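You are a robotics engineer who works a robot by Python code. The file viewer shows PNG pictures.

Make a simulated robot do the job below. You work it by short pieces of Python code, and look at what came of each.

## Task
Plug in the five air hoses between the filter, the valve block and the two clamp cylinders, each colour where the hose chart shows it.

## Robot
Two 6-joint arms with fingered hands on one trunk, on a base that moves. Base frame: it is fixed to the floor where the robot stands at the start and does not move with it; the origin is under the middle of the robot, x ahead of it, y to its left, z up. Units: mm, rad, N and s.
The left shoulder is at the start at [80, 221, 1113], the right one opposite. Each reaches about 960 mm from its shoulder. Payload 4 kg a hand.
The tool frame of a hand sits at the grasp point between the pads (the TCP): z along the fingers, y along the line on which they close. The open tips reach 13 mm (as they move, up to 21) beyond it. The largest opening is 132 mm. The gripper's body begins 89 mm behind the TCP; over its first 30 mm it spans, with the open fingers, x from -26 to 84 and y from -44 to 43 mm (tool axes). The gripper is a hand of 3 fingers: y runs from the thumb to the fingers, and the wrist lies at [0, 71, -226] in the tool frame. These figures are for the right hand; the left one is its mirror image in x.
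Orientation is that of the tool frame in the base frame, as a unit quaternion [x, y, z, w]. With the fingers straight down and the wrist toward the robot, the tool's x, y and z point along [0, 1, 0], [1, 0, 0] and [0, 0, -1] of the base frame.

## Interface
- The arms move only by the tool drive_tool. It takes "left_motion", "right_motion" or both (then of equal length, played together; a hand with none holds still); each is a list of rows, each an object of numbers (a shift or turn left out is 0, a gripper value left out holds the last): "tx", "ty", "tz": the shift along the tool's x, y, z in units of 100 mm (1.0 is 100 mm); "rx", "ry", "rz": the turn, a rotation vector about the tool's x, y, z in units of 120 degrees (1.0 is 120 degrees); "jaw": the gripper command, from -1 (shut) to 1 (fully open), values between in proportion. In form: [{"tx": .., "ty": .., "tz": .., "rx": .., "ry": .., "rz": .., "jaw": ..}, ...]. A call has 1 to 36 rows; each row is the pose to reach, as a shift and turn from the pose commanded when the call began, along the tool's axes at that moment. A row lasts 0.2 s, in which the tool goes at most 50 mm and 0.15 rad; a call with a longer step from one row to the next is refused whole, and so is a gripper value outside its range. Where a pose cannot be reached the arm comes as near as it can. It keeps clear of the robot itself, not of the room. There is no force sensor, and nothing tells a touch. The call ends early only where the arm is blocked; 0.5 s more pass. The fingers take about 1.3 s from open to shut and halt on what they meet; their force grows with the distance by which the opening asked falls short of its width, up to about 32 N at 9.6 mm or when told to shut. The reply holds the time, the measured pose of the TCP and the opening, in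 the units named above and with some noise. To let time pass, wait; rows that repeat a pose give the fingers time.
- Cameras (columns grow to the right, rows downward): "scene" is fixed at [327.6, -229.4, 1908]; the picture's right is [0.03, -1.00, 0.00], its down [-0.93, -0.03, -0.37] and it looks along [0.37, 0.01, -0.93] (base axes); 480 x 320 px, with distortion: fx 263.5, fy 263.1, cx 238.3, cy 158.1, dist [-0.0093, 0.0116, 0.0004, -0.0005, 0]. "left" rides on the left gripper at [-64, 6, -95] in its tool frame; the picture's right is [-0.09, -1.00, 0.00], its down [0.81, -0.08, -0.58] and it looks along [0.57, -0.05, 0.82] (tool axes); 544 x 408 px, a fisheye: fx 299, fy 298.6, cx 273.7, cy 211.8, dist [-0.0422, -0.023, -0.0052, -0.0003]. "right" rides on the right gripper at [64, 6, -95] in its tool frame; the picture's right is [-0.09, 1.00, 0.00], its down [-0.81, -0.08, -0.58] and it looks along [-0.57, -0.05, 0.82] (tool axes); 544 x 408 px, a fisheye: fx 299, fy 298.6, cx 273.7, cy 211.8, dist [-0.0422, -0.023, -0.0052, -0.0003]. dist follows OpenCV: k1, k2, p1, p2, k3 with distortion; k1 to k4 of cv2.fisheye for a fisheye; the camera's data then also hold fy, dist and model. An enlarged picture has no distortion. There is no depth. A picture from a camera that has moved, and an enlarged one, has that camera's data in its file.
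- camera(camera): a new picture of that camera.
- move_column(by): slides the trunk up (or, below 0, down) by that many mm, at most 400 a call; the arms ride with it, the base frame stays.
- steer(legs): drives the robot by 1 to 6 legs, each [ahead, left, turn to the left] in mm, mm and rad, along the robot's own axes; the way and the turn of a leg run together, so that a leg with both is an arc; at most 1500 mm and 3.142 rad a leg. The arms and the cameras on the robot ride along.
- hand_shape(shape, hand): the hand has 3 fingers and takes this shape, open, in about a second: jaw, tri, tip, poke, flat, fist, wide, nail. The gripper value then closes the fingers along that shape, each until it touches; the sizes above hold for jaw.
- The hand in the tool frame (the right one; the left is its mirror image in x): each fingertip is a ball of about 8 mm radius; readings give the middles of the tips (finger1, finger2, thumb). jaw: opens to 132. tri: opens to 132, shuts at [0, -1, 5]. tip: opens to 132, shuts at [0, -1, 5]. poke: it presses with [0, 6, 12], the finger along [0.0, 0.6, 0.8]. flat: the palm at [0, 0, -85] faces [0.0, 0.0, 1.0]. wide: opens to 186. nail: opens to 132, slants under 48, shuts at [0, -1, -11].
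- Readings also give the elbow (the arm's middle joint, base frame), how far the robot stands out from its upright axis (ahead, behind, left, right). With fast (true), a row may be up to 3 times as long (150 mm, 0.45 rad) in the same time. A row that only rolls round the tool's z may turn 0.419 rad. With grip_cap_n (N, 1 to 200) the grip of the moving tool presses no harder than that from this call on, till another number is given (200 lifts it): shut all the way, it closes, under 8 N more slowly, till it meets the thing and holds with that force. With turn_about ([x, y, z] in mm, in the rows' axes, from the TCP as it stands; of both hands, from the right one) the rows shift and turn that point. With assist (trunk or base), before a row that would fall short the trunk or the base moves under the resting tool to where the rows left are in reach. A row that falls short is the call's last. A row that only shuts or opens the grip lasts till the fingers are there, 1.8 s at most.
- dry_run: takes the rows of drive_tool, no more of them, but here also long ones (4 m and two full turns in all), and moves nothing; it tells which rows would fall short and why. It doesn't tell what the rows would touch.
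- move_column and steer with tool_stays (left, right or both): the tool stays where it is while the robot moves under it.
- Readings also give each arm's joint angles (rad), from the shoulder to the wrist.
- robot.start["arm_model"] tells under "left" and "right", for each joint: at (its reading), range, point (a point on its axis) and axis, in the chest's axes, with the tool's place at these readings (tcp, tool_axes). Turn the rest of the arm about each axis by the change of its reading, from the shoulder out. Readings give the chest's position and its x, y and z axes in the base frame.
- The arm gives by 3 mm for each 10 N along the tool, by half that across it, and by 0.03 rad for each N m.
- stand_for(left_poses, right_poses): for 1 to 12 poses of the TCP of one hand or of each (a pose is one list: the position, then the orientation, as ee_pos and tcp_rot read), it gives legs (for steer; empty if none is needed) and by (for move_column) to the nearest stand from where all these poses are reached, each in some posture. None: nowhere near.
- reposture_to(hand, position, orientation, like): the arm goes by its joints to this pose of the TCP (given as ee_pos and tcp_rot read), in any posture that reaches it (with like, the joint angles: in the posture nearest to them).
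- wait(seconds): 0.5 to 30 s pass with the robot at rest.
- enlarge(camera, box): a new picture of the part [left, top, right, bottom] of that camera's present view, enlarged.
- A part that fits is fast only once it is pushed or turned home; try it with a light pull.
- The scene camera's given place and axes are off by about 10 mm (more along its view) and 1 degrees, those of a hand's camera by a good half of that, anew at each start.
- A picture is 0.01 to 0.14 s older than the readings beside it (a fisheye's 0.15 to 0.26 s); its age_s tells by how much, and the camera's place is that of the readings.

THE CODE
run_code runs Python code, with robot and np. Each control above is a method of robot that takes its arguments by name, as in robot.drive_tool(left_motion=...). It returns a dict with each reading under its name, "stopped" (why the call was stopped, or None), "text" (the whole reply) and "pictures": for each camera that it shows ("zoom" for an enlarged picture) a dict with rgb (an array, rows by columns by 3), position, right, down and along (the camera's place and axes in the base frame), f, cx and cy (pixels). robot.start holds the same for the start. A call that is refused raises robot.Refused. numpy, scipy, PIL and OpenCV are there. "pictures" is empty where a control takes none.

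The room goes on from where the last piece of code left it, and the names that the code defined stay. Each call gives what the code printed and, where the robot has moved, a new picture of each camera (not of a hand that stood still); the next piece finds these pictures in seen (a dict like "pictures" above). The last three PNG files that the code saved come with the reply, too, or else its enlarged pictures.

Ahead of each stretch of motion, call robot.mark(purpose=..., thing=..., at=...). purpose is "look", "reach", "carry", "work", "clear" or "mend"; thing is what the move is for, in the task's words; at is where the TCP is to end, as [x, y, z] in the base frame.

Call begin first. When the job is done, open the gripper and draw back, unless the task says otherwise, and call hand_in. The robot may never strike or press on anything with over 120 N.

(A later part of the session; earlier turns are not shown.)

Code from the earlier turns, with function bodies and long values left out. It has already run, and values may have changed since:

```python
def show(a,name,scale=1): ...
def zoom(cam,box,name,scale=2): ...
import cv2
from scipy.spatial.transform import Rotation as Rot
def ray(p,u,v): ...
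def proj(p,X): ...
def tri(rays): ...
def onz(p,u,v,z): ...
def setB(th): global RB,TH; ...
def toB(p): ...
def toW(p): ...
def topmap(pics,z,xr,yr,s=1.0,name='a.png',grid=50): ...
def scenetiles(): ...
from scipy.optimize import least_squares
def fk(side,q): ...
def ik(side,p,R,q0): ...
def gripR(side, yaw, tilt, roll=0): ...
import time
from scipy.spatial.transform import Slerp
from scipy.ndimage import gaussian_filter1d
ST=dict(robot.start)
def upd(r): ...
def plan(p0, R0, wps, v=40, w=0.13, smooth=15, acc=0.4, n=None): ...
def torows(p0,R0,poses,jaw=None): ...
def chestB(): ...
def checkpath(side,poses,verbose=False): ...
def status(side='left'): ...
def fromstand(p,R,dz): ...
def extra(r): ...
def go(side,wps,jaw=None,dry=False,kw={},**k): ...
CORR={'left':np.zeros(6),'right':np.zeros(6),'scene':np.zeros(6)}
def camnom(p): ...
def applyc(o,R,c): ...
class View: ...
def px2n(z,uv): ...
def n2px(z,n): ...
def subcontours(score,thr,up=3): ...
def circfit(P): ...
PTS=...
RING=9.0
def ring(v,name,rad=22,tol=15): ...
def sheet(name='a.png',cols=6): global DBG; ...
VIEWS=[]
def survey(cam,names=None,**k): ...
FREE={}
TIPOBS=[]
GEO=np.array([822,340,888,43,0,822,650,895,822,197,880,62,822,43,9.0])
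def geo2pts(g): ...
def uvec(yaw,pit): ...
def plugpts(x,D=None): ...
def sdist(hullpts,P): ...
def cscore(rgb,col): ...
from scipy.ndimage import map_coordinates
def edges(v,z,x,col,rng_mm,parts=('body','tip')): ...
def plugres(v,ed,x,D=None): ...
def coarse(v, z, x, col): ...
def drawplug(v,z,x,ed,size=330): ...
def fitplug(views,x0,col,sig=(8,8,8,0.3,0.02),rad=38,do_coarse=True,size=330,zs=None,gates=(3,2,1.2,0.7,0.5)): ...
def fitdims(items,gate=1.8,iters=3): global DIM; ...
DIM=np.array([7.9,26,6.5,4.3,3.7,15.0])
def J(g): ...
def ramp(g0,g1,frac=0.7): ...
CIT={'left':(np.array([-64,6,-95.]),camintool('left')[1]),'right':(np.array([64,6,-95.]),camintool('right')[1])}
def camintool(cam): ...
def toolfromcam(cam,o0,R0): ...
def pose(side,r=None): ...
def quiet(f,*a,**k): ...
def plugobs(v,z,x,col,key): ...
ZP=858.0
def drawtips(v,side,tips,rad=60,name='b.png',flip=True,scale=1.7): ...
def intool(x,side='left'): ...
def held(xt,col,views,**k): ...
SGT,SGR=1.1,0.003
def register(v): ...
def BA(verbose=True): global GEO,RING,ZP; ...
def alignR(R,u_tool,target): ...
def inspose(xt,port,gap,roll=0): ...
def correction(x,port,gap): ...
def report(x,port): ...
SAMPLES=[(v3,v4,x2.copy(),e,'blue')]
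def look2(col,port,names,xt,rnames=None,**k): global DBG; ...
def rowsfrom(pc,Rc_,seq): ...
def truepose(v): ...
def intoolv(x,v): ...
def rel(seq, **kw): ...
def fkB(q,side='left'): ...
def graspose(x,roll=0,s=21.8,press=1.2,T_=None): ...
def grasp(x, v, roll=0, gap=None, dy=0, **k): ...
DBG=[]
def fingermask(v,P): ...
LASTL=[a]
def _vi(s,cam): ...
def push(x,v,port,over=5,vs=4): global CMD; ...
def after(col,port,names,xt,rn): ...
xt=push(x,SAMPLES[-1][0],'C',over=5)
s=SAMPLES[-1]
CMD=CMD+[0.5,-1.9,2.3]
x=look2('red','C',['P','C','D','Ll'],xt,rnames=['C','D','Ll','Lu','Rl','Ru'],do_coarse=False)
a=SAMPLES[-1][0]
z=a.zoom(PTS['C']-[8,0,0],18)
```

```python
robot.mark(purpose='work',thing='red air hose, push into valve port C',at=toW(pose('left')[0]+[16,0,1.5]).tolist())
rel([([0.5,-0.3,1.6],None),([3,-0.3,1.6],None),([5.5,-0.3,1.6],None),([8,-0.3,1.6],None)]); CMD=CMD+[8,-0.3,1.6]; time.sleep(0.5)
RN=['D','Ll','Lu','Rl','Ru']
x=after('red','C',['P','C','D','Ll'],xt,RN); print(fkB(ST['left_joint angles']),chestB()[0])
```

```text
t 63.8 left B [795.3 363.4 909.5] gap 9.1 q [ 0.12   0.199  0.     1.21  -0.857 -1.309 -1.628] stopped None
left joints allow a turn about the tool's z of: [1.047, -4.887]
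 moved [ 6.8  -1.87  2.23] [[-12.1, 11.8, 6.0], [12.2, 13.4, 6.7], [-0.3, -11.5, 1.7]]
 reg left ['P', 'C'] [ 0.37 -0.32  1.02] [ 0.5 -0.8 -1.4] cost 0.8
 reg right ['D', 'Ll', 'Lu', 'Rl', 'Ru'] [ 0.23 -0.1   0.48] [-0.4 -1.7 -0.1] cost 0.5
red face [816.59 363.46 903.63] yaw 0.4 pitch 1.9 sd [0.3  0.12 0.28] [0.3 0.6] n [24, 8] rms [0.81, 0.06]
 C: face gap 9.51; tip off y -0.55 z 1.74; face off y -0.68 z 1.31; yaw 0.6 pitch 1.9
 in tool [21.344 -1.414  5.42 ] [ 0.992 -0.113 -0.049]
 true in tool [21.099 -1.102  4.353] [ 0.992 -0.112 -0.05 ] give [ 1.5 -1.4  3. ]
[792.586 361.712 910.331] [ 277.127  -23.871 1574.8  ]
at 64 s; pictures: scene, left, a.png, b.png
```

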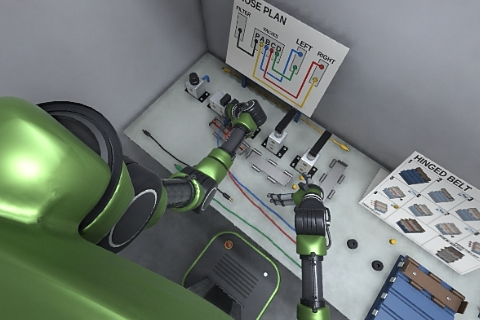

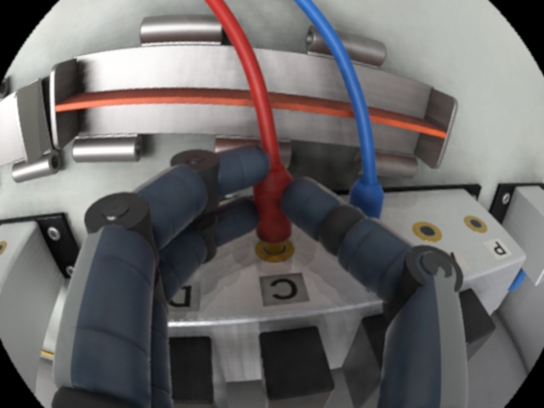

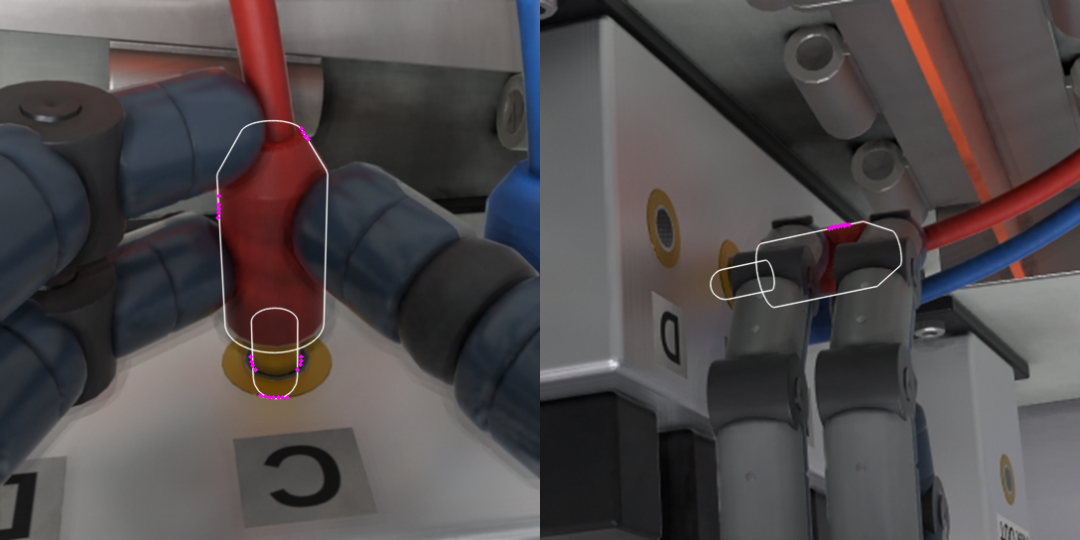

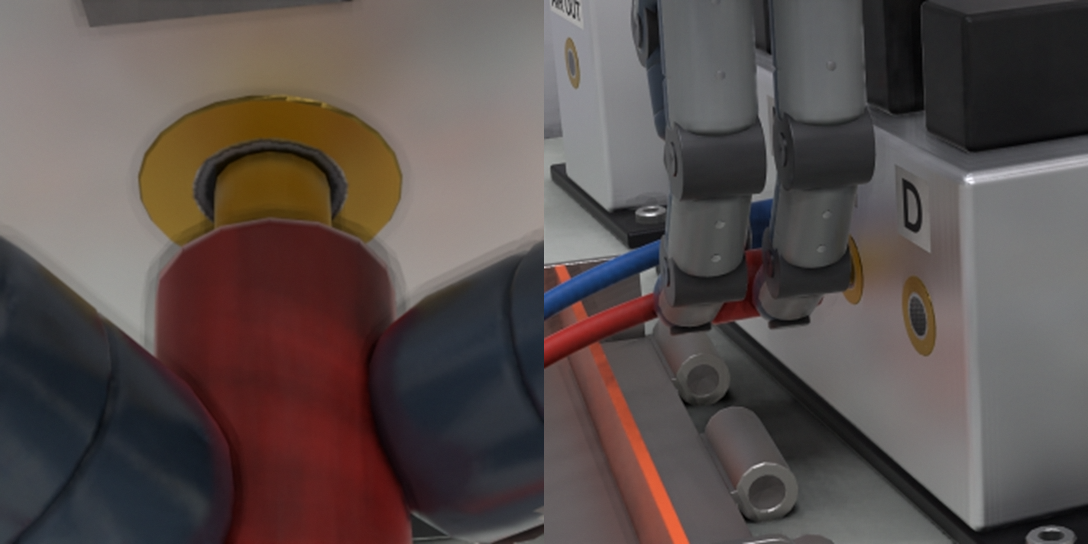

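```python
_edges=edges
PARTS=['body','tip']
def edges(v,z,x,col,rng_mm,parts=None): return _edges(v,z,x,col,rng_mm,parts=tuple(PARTS))
def seat(col,port,names,g0,rn=None,useR=True):
    global DBG
    time.sleep(0.4)
    a=quiet(survey,'left',names,tol=6,rad=16); quiet(register,a); vs_=[a]
    if useR: b=quiet(survey,'right',rn or RN,tol=10); quiet(register,b)
    DBG=[]; PARTS[:]=['body']; ax=uvec(GEO[4],0)
    z=a.zoom(PTS[port]-ax*12,30)
    # front rim of the body along the port's axis
    S=cscore(z['rgb'],col); ss=np.arange(-22,6,0.1); o,_=a.pose(); w=o-PTS[port]; w=w-ax*(w@ax); w/=np.linalg.norm(w); lat=np.cross(ax,w)
    prof=0
    for an in(-0.25,-0.12,0,0.12,0.25):
        uv=n2px(z,a.nrm(PTS[port]+np.outer(ss,ax)+(w*np.cos(an)+lat*np.sin(an))*DIM[0])); 
        if col=='red': im=z['rgb'].astype(float); S=(im[...,0]-im[...,1]-0.8*(im[...,1]-im[...,2]))/(im.sum(2)+25)/0.4
        if col=='yellow': S=z['rgb'].astype(float).sum(2)/200
        prof=prof+map_coordinates(S,[uv[:,1],uv[:,0]],order=1)/5
    gr=-np.gradient(gaussian_filter1d(prof,2.5)); gr=np.abs(gr) if col=='yellow' else gr; gr[(ss<-g0-7)]=0; gap=-ss[gr.argmax()]
    PARTS[:]=['body','tip']
    tp=truepose(a)[0]; print(' %s gap by rim %.2f'%(port,gap),'hand',tp.round(1),'give',(CMD-tp).round(1),'face in tool x %.1f'%((PTS[port]-ax*gap-tp)@truepose(a)[1][:,0]),'chest',chestB()[0].round(1))
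    z=a.zoom(PTS[port]-[8,0,0],22); d=z['rgb'].copy(); u=n2px(z,a.nrm(PTS[port]-ax*gap+w*DIM[0])); cv2.circle(d,(int(u[0]),int(u[1])),3,(255,0,255),-1); ims=[cv2.resize(d[::-1,::-1],(544,544))]
    if useR:
        z=b.zoom(PTS[port]-[8,0,-8],30)
        if z: ims.append(cv2.resize(z['rgb'][::-1,::-1],(544,544)))
    show(np.hstack(ims),'b.png'); return gap
def fwd(d,dy=0,dz=0,step=3.0):
    global CMD
    n=max(1,int(np.ceil(abs(d)/step))); ax=uvec(GEO[4],0); v=ax*d+[0,dy,dz]
    rel([(v*(i+1)/n,None) for i in range(n)]); CMD=CMD+v
g=seat('red','C',['P','C','D'],10)
fwd(15)
g=seat('red','C',['P','C','D'],8)
```

```text
C gap by rim 9.90 hand [795.6 363.8 908.5] give [ 1.5 -1.4  3. ] face in tool x 20.7 chest [ 277.1  -23.9 1574.8]
t 65.5 left B [809.1 362.5 911.4] gap 9.1 q [ 0.113  0.243  0.     1.157 -0.859 -1.311 -1.62 ] stopped None
left joints allow a turn about the tool's z of: [1.047, -4.887]
 moved [13.81 -0.86  1.96] [[-12.5, 11.4, 5.3], [11.8, 9.1, 4.0], [-0.1, -9.9, 2.5]]
 C gap by rim 5.30 hand [807.6 361.9 910.3] give [4.4 0.4 1.2] face in tool x 13.2 chest [ 277.4  -26.  1575.8]
at 65 s; pictures: scene, left, b.png
```

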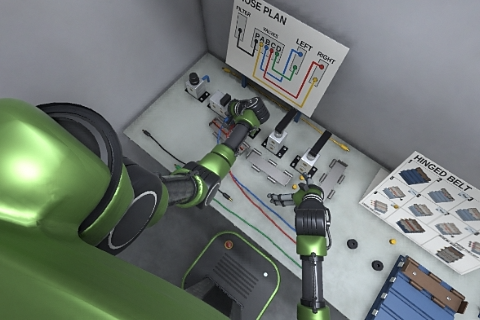

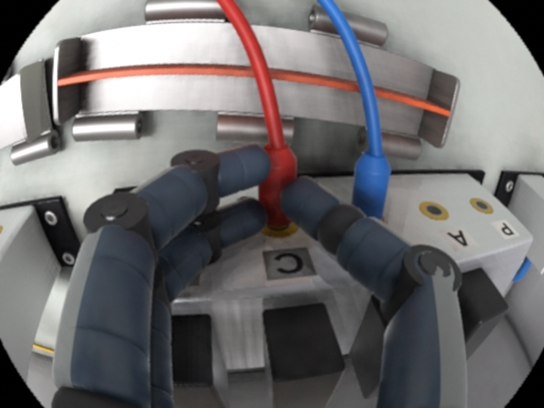

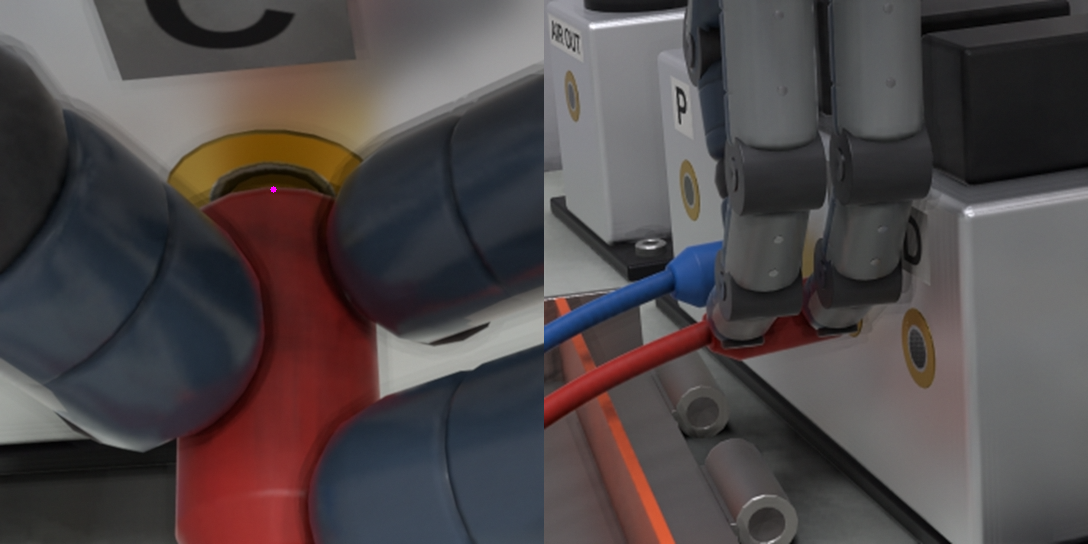

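```python
UT=np.array([0.995,-0.09,0.05]); UT/=np.linalg.norm(UT); FT=np.array([22.3,-0.8,5.6])
def regrip(port,gap,roll,relief,open_=17,sag=1.0):
    global CMD
    pt,Rt=truepose(LASTL[0]); pn,Rn=inspose((FT,UT),port,gap,roll); pn=pn-[0,0,sag]
    pc=pt+[relief,0,0]; Rm=Slerp([0,1],Rot.from_matrix([Rt,Rn]))(0.5).as_matrix()
    seq=[(pt,Rt,J(open_)),((pt+pn)/2,Rm,None),(pn,Rn,None)]
    if relief>5: seq=[(pt+[2,0,0],Rt,None)]+seq
    r=upd(robot.drive_tool(left_motion=rowsfrom(pc,Rt,seq))); status(); extra(r); CMD=pn; print(r['left_fingertips'])
def lookopen(col,port,names,gap):
    global DBG
    time.sleep(0.4)
    a=quiet(survey,'left',names,tol=6,rad=16); register(a); DBG=[]; PARTS[:]=['body']
    x,e=fitplug([a],np.r_[PTS[port]-uvec(GEO[4],0)*gap-[0,0,0.5],GEO[4],0.03],col,sig=(3,0.5,0.3,.05,.015),do_coarse=False,size=540); PARTS[:]=['body','tip']; sheet('a.png',cols=1); report(x,port)
    xt=intoolv(x,a); print(' in tool',*xt,'axis at x=0',xt[0]-xt[1]*xt[0][0]/xt[1][0],'give',(CMD-truepose(a)[0]).round(1)); return x,a
robot.mark(purpose='work',thing='red air hose plug, grip lower to push it home in port C',at=toW([798,365,906]).tolist())
regrip('C',5.8,8,3.0)
x,a=lookopen('red','C',['P','A','C','D'],5.8)
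```

```text
t 66.8 left B [799.  366.5 904.8] gap 17.5 q [ 0.138  0.168  0.     1.241 -0.848 -1.244 -1.588] stopped None
left joints allow a turn about the tool's z of: [1.047, -4.887]
[[-12.0, 14.6, 4.6], [12.6, 15.6, 5.3], [-0.1, -14.5, 1.8]]
 reg left ['P', 'A', 'C'] [-0.66  0.97  1.69] [-0.7 -2.  -0.9] cost 2.2
red face [821.47 363.95 901.52] yaw -0.4 pitch 2.2 sd [0.35 0.13 0.28] [0.4 0.9] n [20] rms [1.32]
 C: face gap 4.63; tip off y -0.26 z -0.30; face off y -0.18 z -0.80; yaw -0.3 pitch 2.2
 in tool [20.562  0.21   3.409] [ 0.996 -0.09   0.017] axis at x=0 [0.    2.066 3.051] give [-3.1 -1.   1.9]
at 67 s; pictures: scene, left, a.png
```

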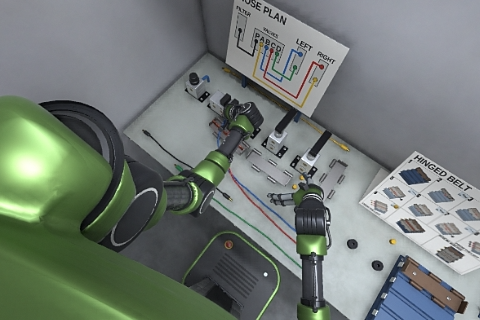

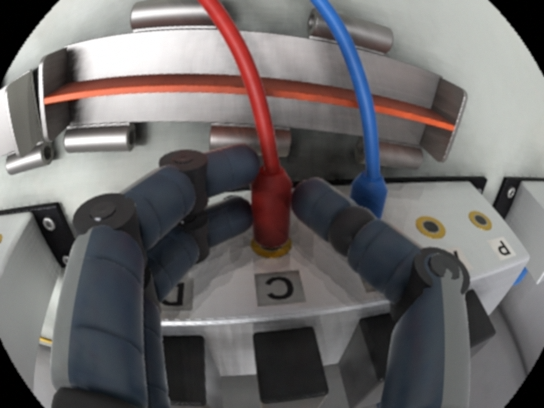

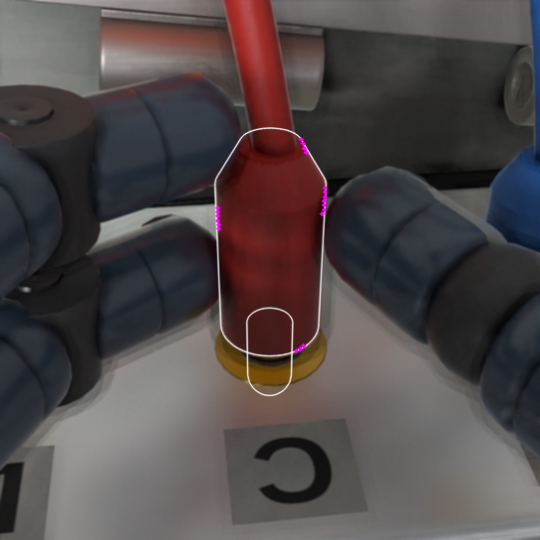

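```python
def closepush(adj,d,dz=0.8,step=3.0):
    global CMD
    g=np.array(adj,float); ax=uvec(GEO[4],0); n=int(np.ceil(d/step))
    rel([(g,None),(g,-1)]+[(g+ax*d*(i+1)/n+[0,0,dz],None) for i in range(n)]); CMD=CMD+g+ax*d+[0,0,dz]
CMD=truepose(a)[0].copy()
robot.mark(purpose='work',thing='red air hose, push home in valve port C',at=toW([804,365,906]).tolist())
closepush([-1.5,0,0],13)
g=seat('red','C',['P','A','C','D'],5)
```

```text
t 68.6 left B [800.9 367.5 904.5] gap 12.3 q [ 0.138  0.192  0.     1.204 -0.848 -1.25  -1.59 ] stopped None
left joints allow a turn about the tool's z of: [1.047, -4.887]
 moved [ 1.95  0.94 -0.28] [[-11.7, 11.3, 4.0], [11.9, 13.2, 3.1], [-0.5, -11.3, 2.2]]
 C gap by rim 5.40 hand [800.9 366.8 903.1] give [11.5 -1.1  1.8] face in tool x 19.9 chest [ 274.5  -25.4 1575. ]
at 69 s; pictures: scene, left, b.png
```

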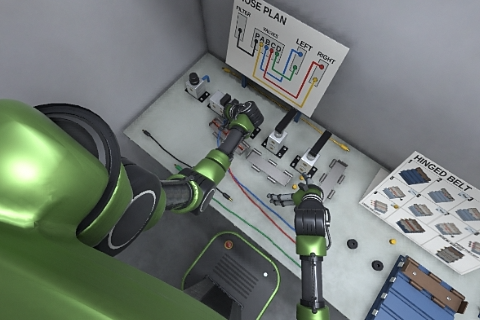

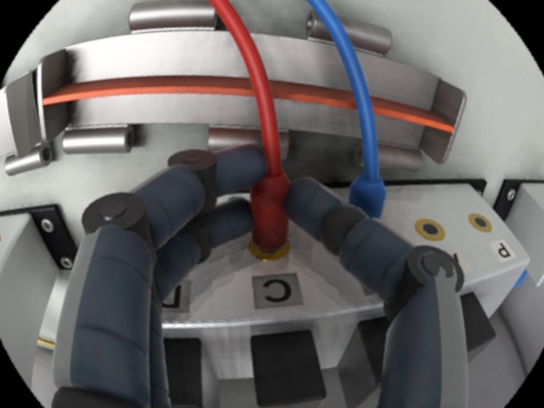

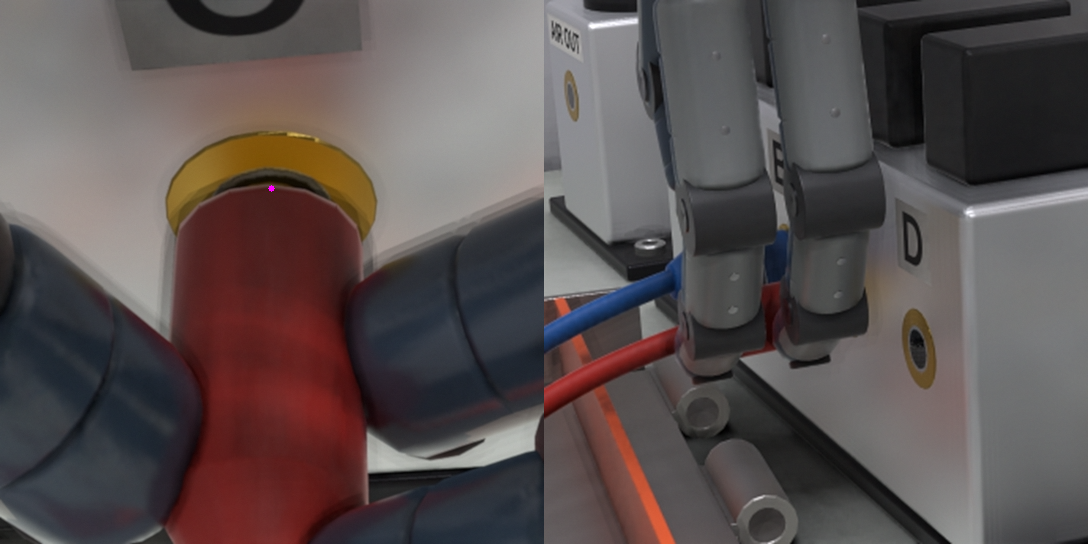

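```python
fwd(2,dy=-0.7,dz=2.5,step=1)
g=seat('red','C',['P','A','C','D'],5)
```

```text
t 69.3 left B [803.9 367.6 904.7] gap 12.3 q [ 0.134  0.201  0.     1.197 -0.85  -1.255 -1.588] stopped None
left joints allow a turn about the tool's z of: [1.047, -4.887]
 moved [2.95 0.11 0.18] [[-11.7, 11.3, 4.0], [12.4, 14.4, 4.9], [0.4, -9.8, 2.0]]
 C gap by rim -0.50 hand [804.9 366.6 903.8] give [ 9.5 -1.6  3.5] face in tool x 21.8 chest [ 274.7  -24.1 1575.9]
at 69 s; pictures: scene, b.png
```

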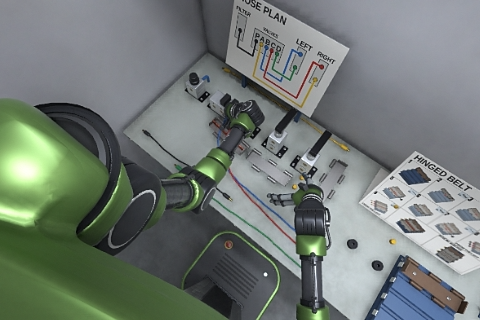

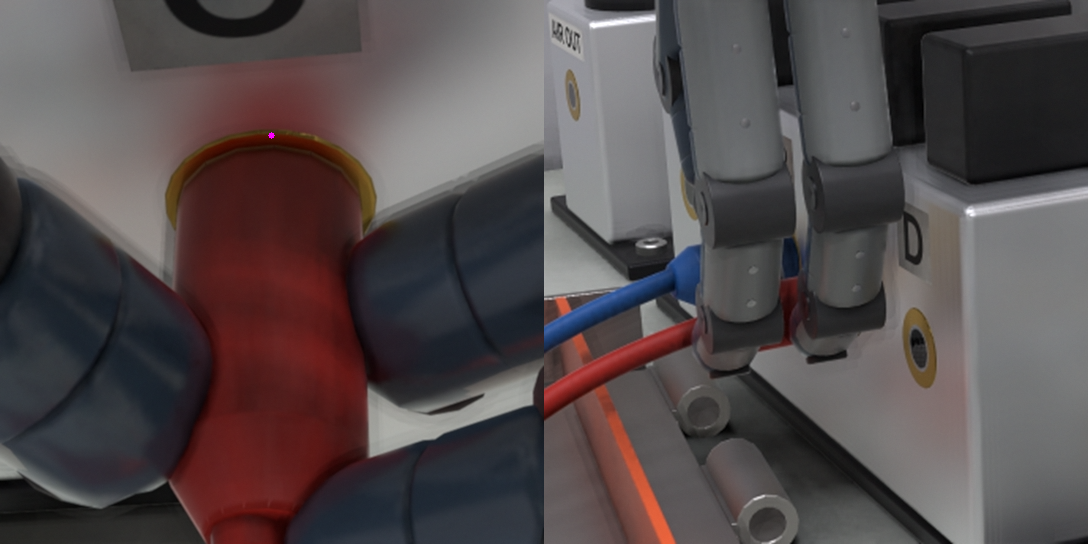

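```python
robot.mark(purpose='work',thing='red air hose, seat and light pull at port C',at=toW([804,365,905]).tolist())
rel([([2,0,0],None),([2,0,0],None),([-3,0.3,-0.8],None),([-8,0.6,-1.6],None),([-12.5,0.8,-2.3],None)]); CMD=CMD+[-12.5,0.8,-2.3]
g=seat('red','C',['P','A','C','D'],1)
```

```text
t 70.7 left B [803.9 367.3 904.6] gap 12.2 q [ 0.138  0.175  0.     1.237 -0.846 -1.25  -1.592] stopped None
left joints allow a turn about the tool's z of: [1.047, -4.887]
 moved [ 0.03 -0.27 -0.15] [[-11.7, 11.3, 4.0], [12.4, 14.4, 4.9], [0.6, -10.5, 3.4]]
 C gap by rim -0.40 hand [804.4 366.4 904.6] give [-2.6 -0.5  0.5] face in tool x 22.1 chest [ 280.8  -22.9 1574.6]
at 71 s; pictures: scene, b.png
```

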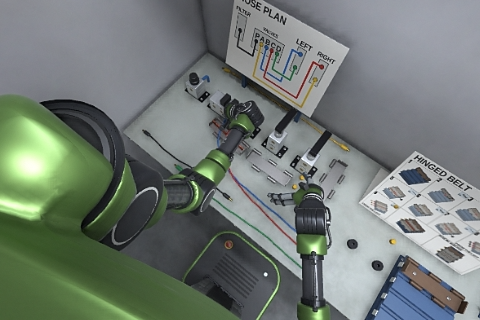

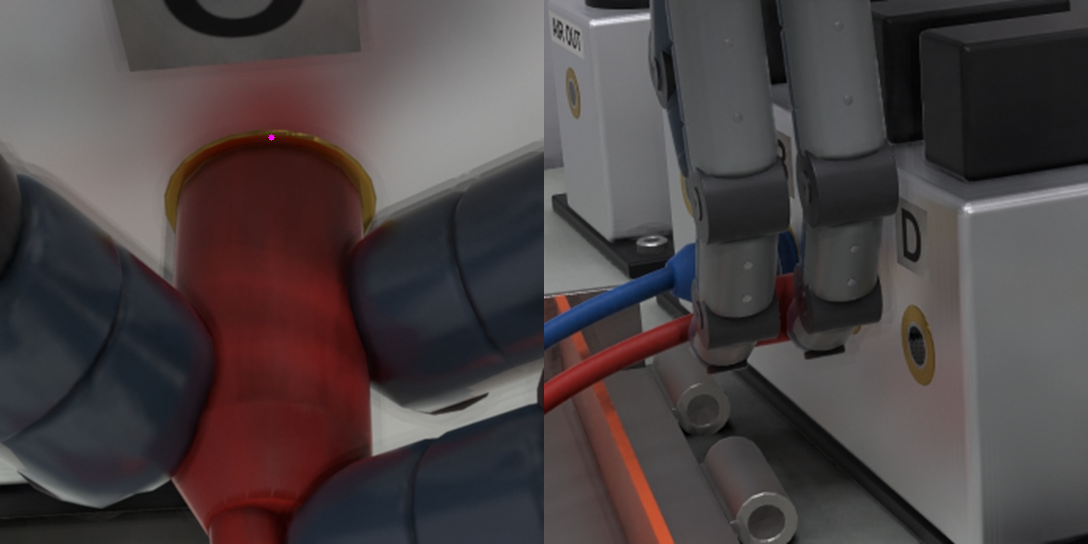

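```python
T=2
J2=[((555,207,865),-90,-3),((555,207,900),-90,-3),((523,422,865),90,0),((553,646,865),90,0),((804,627,912),0,0),((804,490,906),0,0),((804,322,906),0,0),((804,175,896),0,0),((804,24,896),0,0),((804,24,956),0,0),((540,-100,865),-90,0),((640,-130,865),-90,0),((700,560,865),90,0)]
for st in [(277,-23,1576),(277,40,1576),(277,70,1576),(277,100,1576),(240,70,1576)]:
    out=[]
    for p,y,ro in J2:
        q,e,mg=ik('left',np.array(p)-st,gripR('left',y,T,ro),[0,0.0,0,1.5,0,-1.3,-1.5+np.radians(y)*0.8])
        out.append('%5.2f'%(mg if e<1e-3 else -e))
    print(st,' '.join(out))
st=np.array((277,70,1576)); q,e,mg=ik('left',np.array((555,207,865))-st,gripR('left',-90,T,0),[0,0,0,1.5,0,-1,-2.7]); print(q,fk('left',q)[2]+st)
topmap(scenetiles(),ZP,(450,1130),(-450,820),1.1,'a.png')
```

```text
(277, -23, 1576) -0.08 -0.08  0.14  0.49  0.31  0.92  0.65  0.47  0.36  0.19  0.67  0.89 -0.04
(277, 40, 1576)  0.35  0.32  0.08  0.33  0.76  0.81  0.55  0.40  0.39  0.18  0.61  0.81  0.28
(277, 70, 1576)  0.60  0.55  0.05  0.28  0.87  0.76  0.51  0.38  0.32  0.19  0.59  0.78  0.22
(277, 100, 1576)  0.67  0.64  0.03  0.24  0.93  0.72  0.47  0.37 -0.04  0.23  0.57  0.75  0.17
(240, 70, 1576)  0.46  0.42  0.02  0.28  0.63  0.79  0.55  0.46 -0.07  0.31  0.67  0.80  0.33
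[-0.531 -0.544  0.     1.788 -0.504 -0.672 -2.291] [[ 352.9    290.7   1680.   ]
 [ 353.288  290.677 1576.4  ]
 [ 303.475  320.233 1480.048]
 [ 215.11   372.609 1235.505]
 [ 294.164  326.337 1164.623]
 [ 484.323  214.845 1090.46 ]
 [ 529.301  212.974 1036.863]]
at 71 s; pictures: a.png
```

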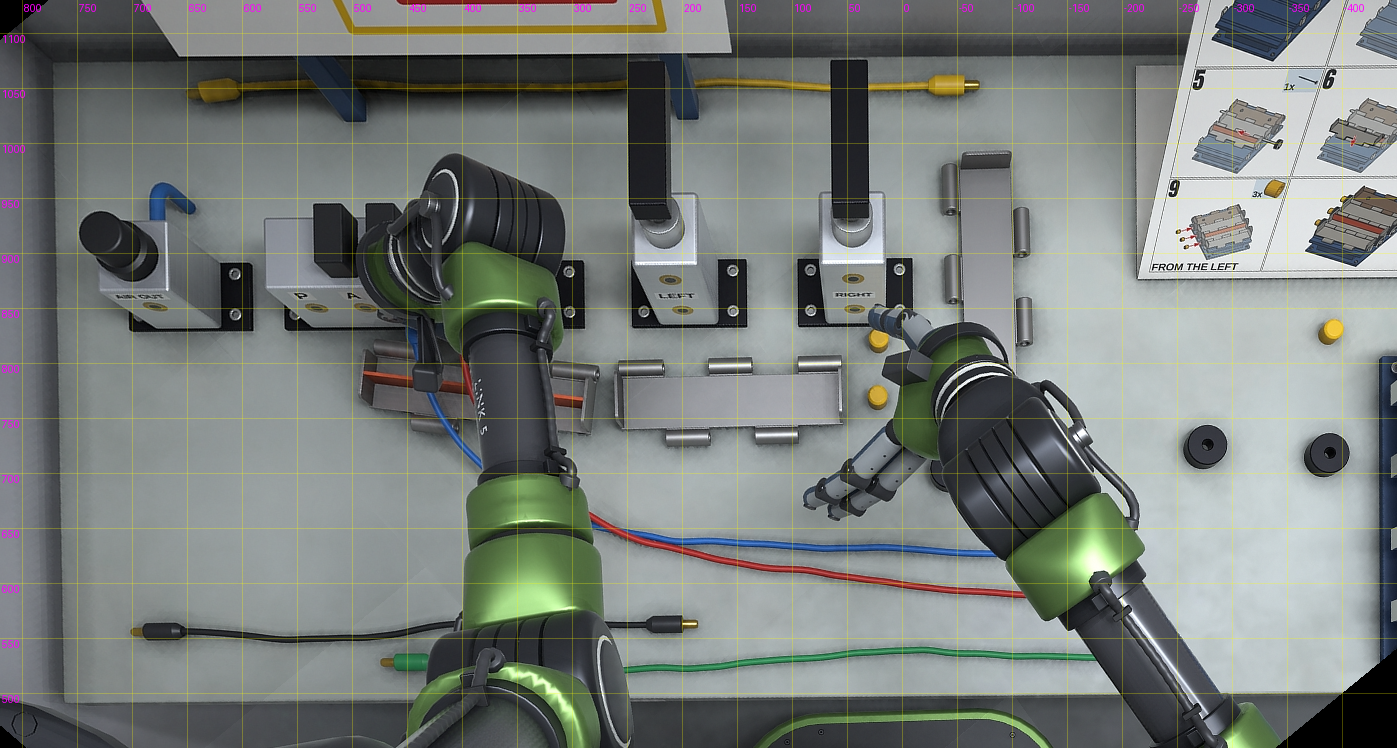

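```python
robot.mark(purpose='clear',thing='red air hose plug in port C',at=toW([798,365,940]).tolist())
rel([([1,0,0],J(17))])
xk=np.r_[FREE['kR']+[0,-10,0],np.radians(-90),0]
pg,Rg=graspose(xk); ph=pg+[1,-58,32]
p,R=pose('left')
wps=[(p+[-5,0,32],R,16),((680,270,950),gripR('left',-40,T,0)),(ph+[6,6,14],gripR('left',-85,T,0)),(ph,Rg,20)]
ps=plan(p,R,wps,v=40,w=0.14,smooth=8); print(len(ps),checkpath('left',ps))
robot.mark(purpose='reach',thing='black air hose, right plug',at=toW(pg).tolist())
r=go('left',wps,v=40,w=0.14,smooth=8,jaw=lambda n:[None]*5+[J(26)]*(n-5))
r=upd(robot.steer(legs=[[0,58,0]])); status(); extra(r); print(chestB()[0])
time.sleep(0.6)
a=quiet(survey,'left',['Ll','Lu','Rl','Ru'],tol=8); b=quiet(survey,'right',['D','A','P','Ll','Lu','Rl','Ru'],tol=10); register(a); register(b); DBG=[]
x,e=fitplug([a,b],xk,'black',size=450,sig=(3,3,1,.1,.02)); print(intoolv(x,a))
def side(b,col,port,size=450):
    PARTS[:]=['body']; xB,e=fitplug([b],np.r_[PTS[port],0,0.02],col,size=size,sig=(2,.3,.3,.02,.02),do_coarse=False,rad=30); report(xB,port); PARTS[:]=['body','tip']
side(b,'red','C'); sheet('a.png',cols=3)
```

```text
t 71.7 left B [801.4 367.5 907. ] gap 17.4 q [ 0.136  0.173  0.     1.241 -0.848 -1.25  -1.59 ] stopped None
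left joints allow a turn about the tool's z of: [1.047, -4.887]
 moved [-2.52  0.17  2.39] [[-12.7, 17.4, 5.0], [11.6, 16.9, 5.5], [0.1, -17.6, 4.3]]
15 (np.float64(0.33420882362290705), array([-0.319, -0.601,  0.   ,  1.917, -0.274, -0.654, -2.668]))
t 75.8 left B [553.9 149.  896.8] gap 25.0 q [-0.339 -0.607  0.     1.922 -0.304 -0.656 -2.63 ] stopped None
left joints allow a turn about the tool's z of: [0.0, -2.094]
 rows 15 err [-2.1  0.5 -0.4] rot [ 0.005 -0.001  0.   ]
t 77.4 left B [554.2 210.1 895.5] gap 25.0 q [-0.337 -0.606  0.     1.918 -0.302 -0.656 -2.632] stopped None
[ 275.287   40.471 1576.6  ]
 reg left ['Rl', 'Ru'] [-0.85  1.15  2.49] [ 1.1 -4.2  4.6] cost 6.7
Traceback (most recent call last):
  File "code58", line 13, in <module>
    a=quiet(survey,'left',['Ll','Lu','Rl','Ru'],tol=8); b=quiet(survey,'right',['D','A','P','Ll','Lu','Rl','Ru'],tol=10); register(a); register(b); DBG=[]
                                                                                                                                       ~~~~~~~~^^^
  File "code31", line 13, in register
    s=least_squares(f,v.d,loss='soft_l1',f_scale=2,x_scale=[1,1,1,.003,.003,.003]); f(s.x); print(' reg',v.cam,list(v.obs),v.d[:3].round(2),(v.d[3:]*1e3).round(1),'cost %.1f'%s.cost)
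ValueError: could not broadcast input array from shape (23,) into shape (24,)
at 77 s; pictures: scene, right, left, 819_zoom.png, 820_zoom.png, 821_zoom.png
```

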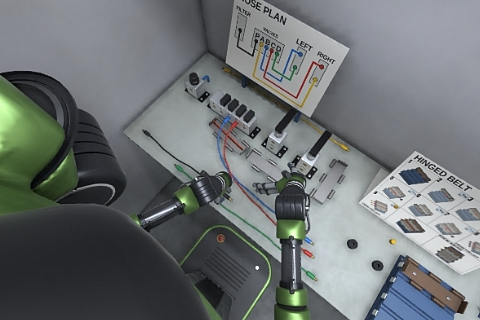

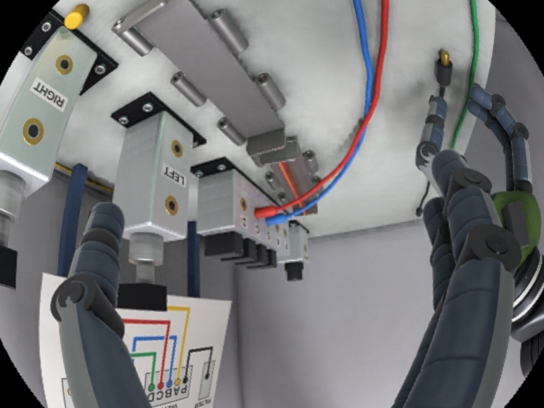

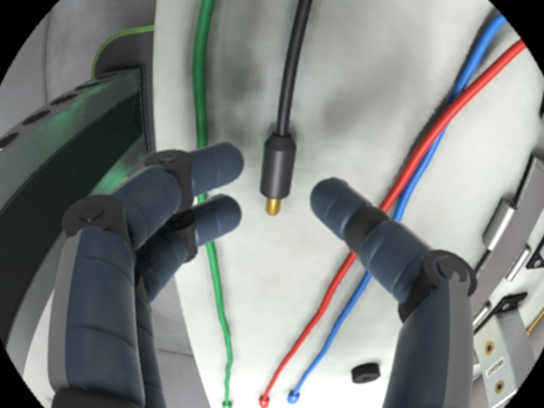

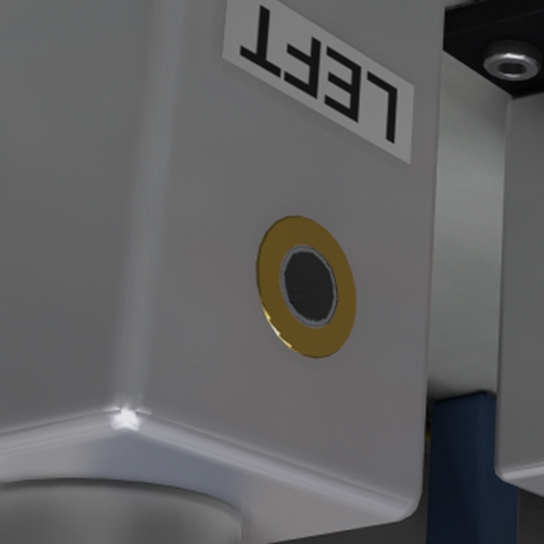

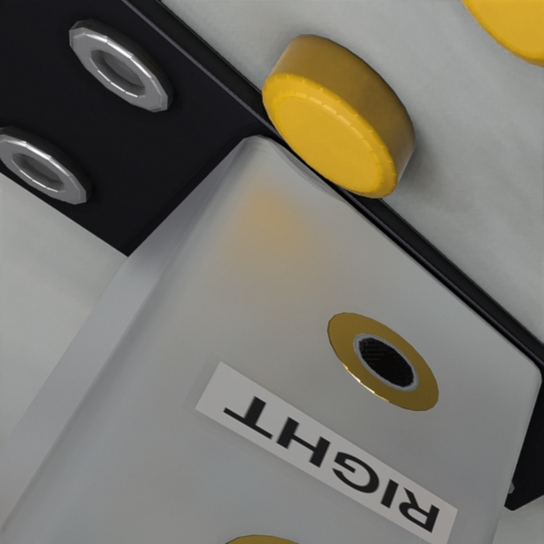

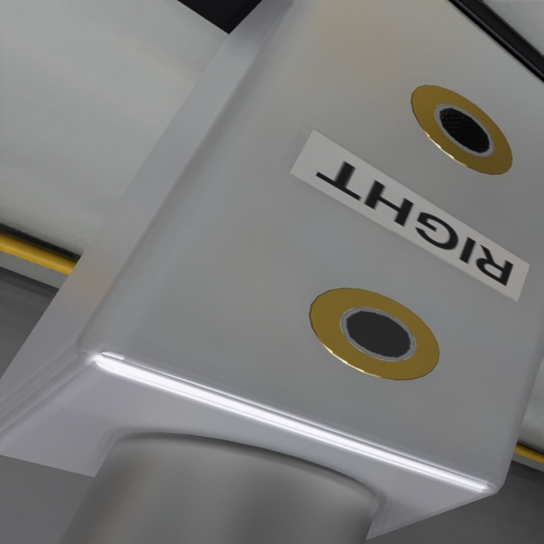

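```python
def vres(v,P,RG,rep=False):
    o,R=v.pose(); res=[];e=[]
    for k,ob in v.obs.items():
        c=((ob['X'] if 'X' in ob else P[k])-o)@R; D=np.linalg.norm(c); er=(c[:2]-ob['n']*c[2])*c[2]/D
        sg=ob.get('sg',1)*(0.08+D*0.0004)/ob.get('cov',1)**2; res+=[er[0]/sg,er[1]/sg]; e.append(np.hypot(*er))
        if 'size' in ob and v.cam!='scene' and ob['cov']>0.85: res.append((ob['size']*D-RG)/(0.02+(D/100)**3*0.004))
    if v.cam!='scene': res+=list(v.d[:3]/SGT)+list(v.d[3:]/SGR)
    if rep: print(v.cam,v.t,list(v.obs),'max %.2f'%max(e),'d',v.d[:3].round(2),(v.d[3:]*1000).round(1))
    return res
def register(v):
    P=dict(PTS); P.update(FREE)
    def f(d): v.d=d.copy(); return np.array(vres(v,P,RING))
    s=least_squares(f,v.d,loss='soft_l1',f_scale=2,x_scale=[1,1,1,.003,.003,.003]); f(s.x); print(' reg',v.cam,list(v.obs),v.d[:3].round(2),(v.d[3:]*1e3).round(1),'cost %.1f'%s.cost)
def BA(verbose=True):
    global GEO,RING,ZP
    cams=['left','right','scene']; fr=list(FREE); VV=[v for v in VIEWS if v.obs]; hv=[v for v in VV if v.cam!='scene']
    x0=np.r_[GEO,np.concatenate([CORR[c] for c in cams]),np.concatenate([FREE[k] for k in fr]),np.concatenate([v.d for v in hv])]
    nf=33+3*len(fr); lens=[]
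    def f(x,rep=False):
        g=x[:15]; i=15
        for c in cams: CORR[c]=x[i:i+6].copy(); i+=6
        for k in fr: FREE[k]=x[i:i+3].copy(); i+=3
        for v in hv: v.d=x[i:i+6].copy(); i+=6
        P=geo2pts(g); P.update(FREE); res=[]; lens.clear()
        for i,v in enumerate(VV): r=vres(v,P,g[14],rep and (verbose is True or i>=len(VV)-verbose)); lens.append((len(res),len(res)+len(r))); res+=r
        for cam,pt,n,sg in TIPOBS:
            o,R=applyc(*CIT[cam],CORR[cam]); c=(pt-o)@R; er=c[:2]-n*c[2]; res+=list(er/sg)
        for c in cams:
            s=1 if c=='scene' else 0.6; res+=list(CORR[c][:3]/(8*s))+list(CORR[c][3:]/(0.014*s))
        u=np.array([np.cos(g[4]),np.sin(g[4]),0])
        for k in('F','Ll','Rl'): res.append((P[k]-P['D'])@u/0.3)
        zz=np.array([FREE[k][2] for k in fr]); res+=list((zz-zz.mean())/0.25)+[(g[3]-42)/0.1,(g[11]-60)/0.15]
        return np.array(res)
    def jac(x):
        r0=f(x); Jm=np.zeros((len(r0),len(x))); L=dict(zip(map(id,VV),list(lens)))
        for i in range(nf):
            y=x.copy(); y[i]+=1e-5; Jm[:,i]=(f(y)-r0)/1e-5
        for j in range(6):
            y=x.copy(); y[nf+j::6]+=1e-5; d=(f(y)-r0)/1e-5
            for m,v in enumerate(hv): a,b=L[id(v)]; Jm[a:b,nf+6*m+j]=d[a:b]
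        return Jm
    s=least_squares(f,x0,jac=jac,loss='soft_l1',f_scale=2,x_scale='jac',max_nfev=15); f(s.x,bool(verbose)); GEO=s.x[:15].copy(); PTS.update(geo2pts(GEO)); RING=GEO[14]
    C=np.sqrt(np.diag(np.linalg.inv(s.jac.T@s.jac))); ZP=np.mean([FREE[k][2] for k in fr])
    print('cost %.1f'%s.cost,'geo',GEO.round(2),'yaw deg %.2f'%np.degrees(GEO[4]),'sd',C[:3].round(2),'plug z %.2f'%ZP)
    for i,c in enumerate(cams): print(c,CORR[c][:3].round(2),np.degrees(CORR[c][3:]).round(2),'sd',C[15+6*i:18+6*i].round(2))
DBG=[]
plugobs(a,a.zoom(xk[:3]+[0,10,0],38),xk,'black','kR'); plugobs(b,b.zoom(xk[:3]+[0,10,0],38),xk,'black','kR')
keepL={21.8,25.7,27.5,31.9,35.2,36.6,46.6,50.5,57.6,66.8,77.4}; keepR={21.8,25.7,57.6,77.4}
VIEWS[:]=[v for v in VIEWS if v.cam=='scene' or v.t in(keepL if v.cam=='left' else keepR)]
BA(); print({k:v.round(1) for k,v in FREE.items()}); DBG=[]
x,e=fitplug([a,b],xk,'black',size=450,sig=(3,3,1,.1,.02)); print(intoolv(x,a))
def side(b,col,port,size=450):
    PARTS[:]=['body']; xB,e=fitplug([b],np.r_[PTS[port],0,0.02],col,size=size,sig=(2,.3,.3,.02,.02),do_coarse=False,rad=30); report(xB,port); PARTS[:]=['body','tip']
side(b,'red','C'); sheet('a.png',cols=3)
```

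```text
left kR [554.3 197.9 857.5] 125
right kR [555.  194.2 860.1] 88
scene 21.8 ['F', 'P', 'A', 'B', 'C', 'Ll', 'Lu', 'Rl', 'Ru', 'rL', 'kR'] max 0.27 d [0. 0. 0.] [0. 0. 0.]
left 21.8 ['F', 'P', 'A', 'B', 'C', 'bL', 'rL'] max 0.07 d [-0.15  0.7   0.2 ] [-0.2  0.4 -0.3]
right 21.8 ['A', 'B', 'C', 'D', 'Ll', 'Lu', 'Rl', 'Ru', 'bL', 'rL', 'kR'] max 0.23 d [0.68 0.67 0.42] [ 0.1  0.2 -0.7]
left 25.7 ['A', 'B', 'C', 'bL', 'kL'] max 0.06 d [-0.74 -0.41  0.3 ] [-0.1 -0.7  0. ]
right 25.7 ['P', 'A', 'B', 'C', 'D', 'Ll', 'Lu', 'Rl', 'Ru', 'bL', 't1', 't2', 't3'] max 1.69 d [0.67 0.5  0.49] [-0.2  0.1 -1.2]
scene 25.7 ['gL', 'kL'] max 0.04 d [0. 0. 0.] [0. 0. 0.]
left 27.5 ['A'] max 0.02 d [-0.07  0.09 -0.62] [-0.3 -1.  -0.1]
left 31.9 ['A', 'B', 'C'] max 0.08 d [ 0.42 -0.33  1.24] [-0.   1.7  0.9]
left 35.2 ['A', 'B'] max 0.66 d [ 1.11 -0.8  -0.87] [ 0.7  0.9 -1.7]
left 36.6 ['B'] max 0.03 d [ 0.73 -1.33 -0.18] [ 1.2  0.8 -0.1]
left 46.6 ['B', 'P'] max 0.05 d [-0.91  0.15  0.59] [-0.1 -1.2  0.4]
left 50.5 ['F'] max 0.02 d [-0.19  0.06 -0.36] [-0.4 -1.   0.1]
left 57.6 ['P', 'C', 'D', 'Ll'] max 0.15 d [-0.2   0.07 -0.65] [-0.   1.4 -1. ]
right 57.6 ['C', 'D', 'Ll', 'Lu', 'Rl', 'Ru'] max 0.12 d [ 0.05 -0.28  0.98] [ 0.8 -0.1  0.2]
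left 66.8 ['P', 'A', 'C'] max 0.02 d [0.09 0.49 0.68] [-0.4 -0.2  0. ]
left 77.4 ['Rl', 'Ru', 'kR'] max 0.17 d [-0.29  1.84  1.38] [ 0.2 -1.6  0.3]
right 77.4 ['D', 'A', 'P', 'Ll', 'Lu', 'Rl', 'Ru', 'kR'] max 0.20 d [-1.43 -1.11 -2.44] [-1.8 -1.7  2.3]
cost 29.9 geo [825.24 322.85 902.08  42.    -0.01 827.06 626.75 907.15 824.39 176.85 892.03  60.08 823.51  26.49   9.09] yaw deg -0.34 sd [0.52 0.6  0.65] plug z 859.11
left [-0.69  3.4   1.75] [ 0.27 -0.23 -0.34] sd [0.37 0.45 0.67]
right [ 2.89 -2.77  3.06] [-0.5  -0.81  0.21] sd [1.6  0.95 1.14]
scene [3.35 0.6  1.48] [-0.74  0.21  0.9 ] sd [5.12 4.91 2.48]
{'bL': array([632. , 379. , 859.2]), 'rL': array([587.3, 459.6, 859.2]), 'kR': array([555. , 197.8, 859. ]), 'kL': array([555.4, 659.6, 859.1]), 'gL': array([524.4, 435.7, 859.1])}
black face [554.91 187.78 858.91] yaw -90.3 pitch -0.0 sd [0.03 0.08 0.08] [0.1 0.3] n [123, 86] rms [0.71, 0.34]
(array([18.716, -0.976, 37.3  ]), array([0.999, 0.004, 0.036]))
red face [825.76 364.98 902.3 ] yaw -0.2 pitch 0.3 sd [0.24 0.28 0.16] [1.  0.5] n [102] rms [0.35]
 C: face gap -0.28; tip off y 0.17 z 0.29; face off y 0.14 z 0.22; yaw 0.1 pitch 0.3
at 77 s; pictures: a.png
```

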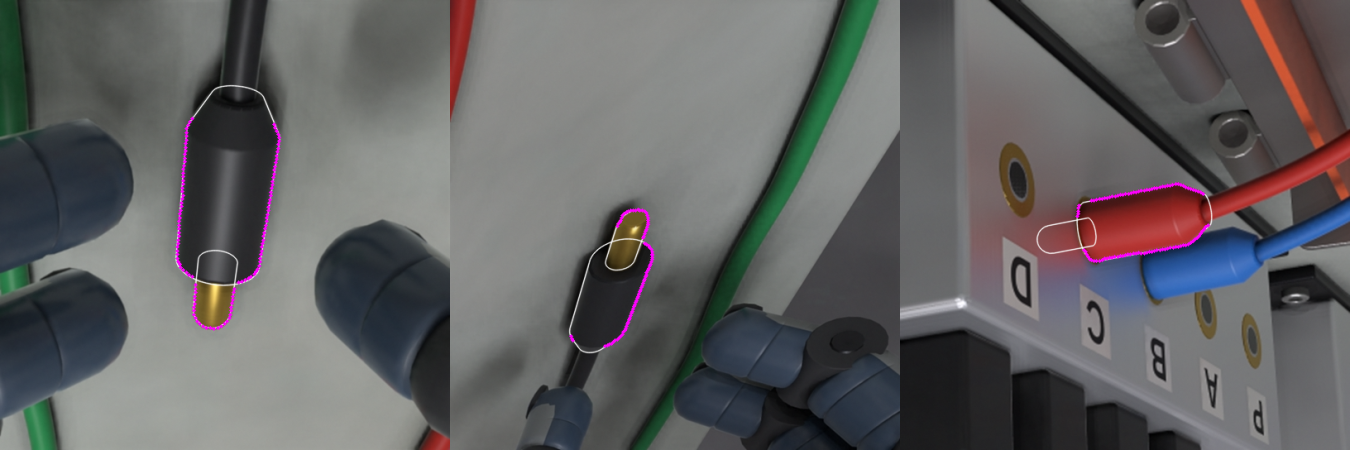

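```python
def graspose(x,roll=0,s=22.6,press=1.0,T_=None):
    T_=T if T_ is None else T_
    u=uvec(x[3],0); R=gripR('left',np.degrees(x[3]),T_,roll)
    c=np.r_[(x[:3]-u*s)[:2],x[2]]; p=c-R@np.array([0,-0.4,7.2])
    low=min((R@np.array(t))[2] for t in([-12,20,7.0],[12,20,7.0],[0,-20,7.0])); p[2]=x[2]-low-press
    return p,R
x[4]=0; x[2]=ZP
robot.mark(purpose='reach',thing='black air hose, right plug',at=toW(graspose(x)[0]).tolist())
grasp(x,a,dy=-0.5)
XT0=(np.array([23.3,-1.0,7.6]),np.array([0.996,-0.085,0.01]))
a=View('left'); DBG=[]
x,xt=held(XT0,'black',[a],do_coarse=False,sig=(1.5,1.5,1,.05,.02)); sheet('a.png',cols=1)
pi,Ri=inspose(XT0,'P',23,roll=0); p,R=pose('left')
wps=[(p+[8,0,45],R,20),((670,290,985),gripR('left',-50,T,0)),((740,450,965),gripR('left',-12,T,0)),(pi+[-16,0,14],Ri),(pi,Ri,12)]
ps=plan(p,R,wps,v=38,w=0.14,smooth=10); print(len(ps),checkpath('left',ps))
```

```text
t 80.3 left B [554.1 211.4 867. ] gap 8.1 q [-0.314 -0.574  0.     1.812 -0.312 -0.578 -2.628] stopped None
left joints allow a turn about the tool's z of: [0.0, -2.443]
[[-12.0, 9.2, 5.0], [11.9, 13.9, 5.3], [0.2, -11.9, 2.8]] 7
black face [553.76 185.42 859.85] yaw -86.7 pitch 2.5 sd [0.07 0.61 0.59] [0.2 0.6] n [61] rms [0.32]
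 in tool [25.88  0.47  8.  ] [ 0.998 -0.056 -0.012]
18 (np.float64(0.2893791808657955), array([ 0.354,  0.22 ,  0.   ,  1.214, -0.671, -1.167, -1.844]))
at 81 s; pictures: scene, left, a.png
```

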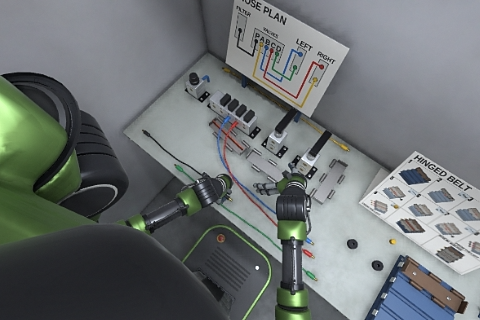

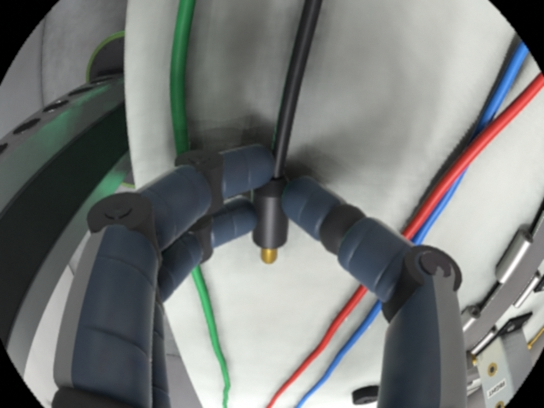

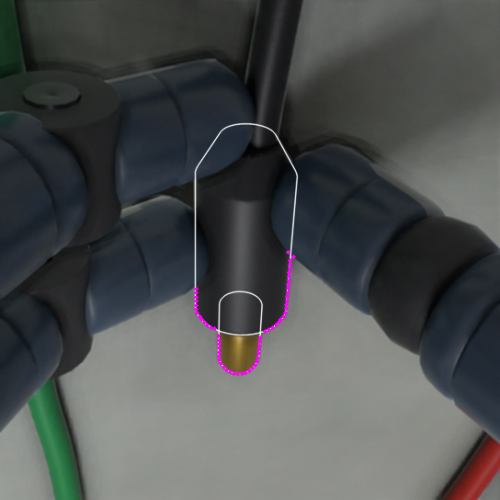

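```python
xt=(np.array([25.3,0.3,8.0]),np.array([0.997,-0.075,0.01])); xt=(xt[0],xt[1]/np.linalg.norm(xt[1]))
pi,Ri=inspose(xt,'P',23,roll=0); pi=pi+[0,0,1.0]
wps=[(p+[8,0,45],R,20),((670,290,985),gripR('left',-50,T,0)),((740,450,965),gripR('left',-12,T,0)),(pi+[-18,0,8],Ri),(pi+[-8,0,0],Ri,10),(pi,Ri,6)]
robot.mark(purpose='carry',thing='black air hose, right plug to valve port P',at=toW(pi).tolist())
r=go('left',wps,v=38,w=0.14,smooth=6); print(r['left_fingertips']); time.sleep(1.0)
RN=['D','Ll','Lu','Rl','Ru']
x=look2('black','P',['F','P','A','D'],xt,rnames=RN,do_coarse=False,sig=(3,3,3,.05,.03)); print(intoolv(x,SAMPLES[-1][0]))
```

```text
t 85.5 left B [781.  493.  909.6] gap 0.0 q [ 0.353  0.206  0.     1.243 -0.667 -1.175 -1.848] stopped None
left joints allow a turn about the tool's z of: [0.873, -5.061]
 rows 19 err [ 3.  -0.4 -1.2] rot [-0.001 -0.002 -0.009]
[[-12.1, -0.3, 2.4], [12.2, 1.7, 2.1], [0.0, 1.5, -0.1]]
 reg left ['F', 'P', 'D'] [-1.34 -0.52  1.  ] [ 0.7 -0.2 -0.8] cost 2.0
 reg right ['D', 'Ll', 'Lu', 'Rl', 'Ru'] [ 0.27 -0.05  1.74] [ 0.4 -1.5  1. ] cost 2.4
black face [806.32 487.66 900.66] yaw 0.1 pitch 0.4 sd [0.63 0.14 0.46] [2.2 1.7] n [11, 3] rms [1.06, 1.05]
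 P: face gap 19.90; tip off y -3.19 z -1.32; face off y -3.29 z -1.41; yaw 0.4 pitch 0.4
 in tool [25.591  2.968  9.263] [ 0.996 -0.092  0.005]
(array([25.388,  1.621,  8.083]), array([ 0.996, -0.091,  0.005]))
at 85 s; pictures: scene, left, a.png
```

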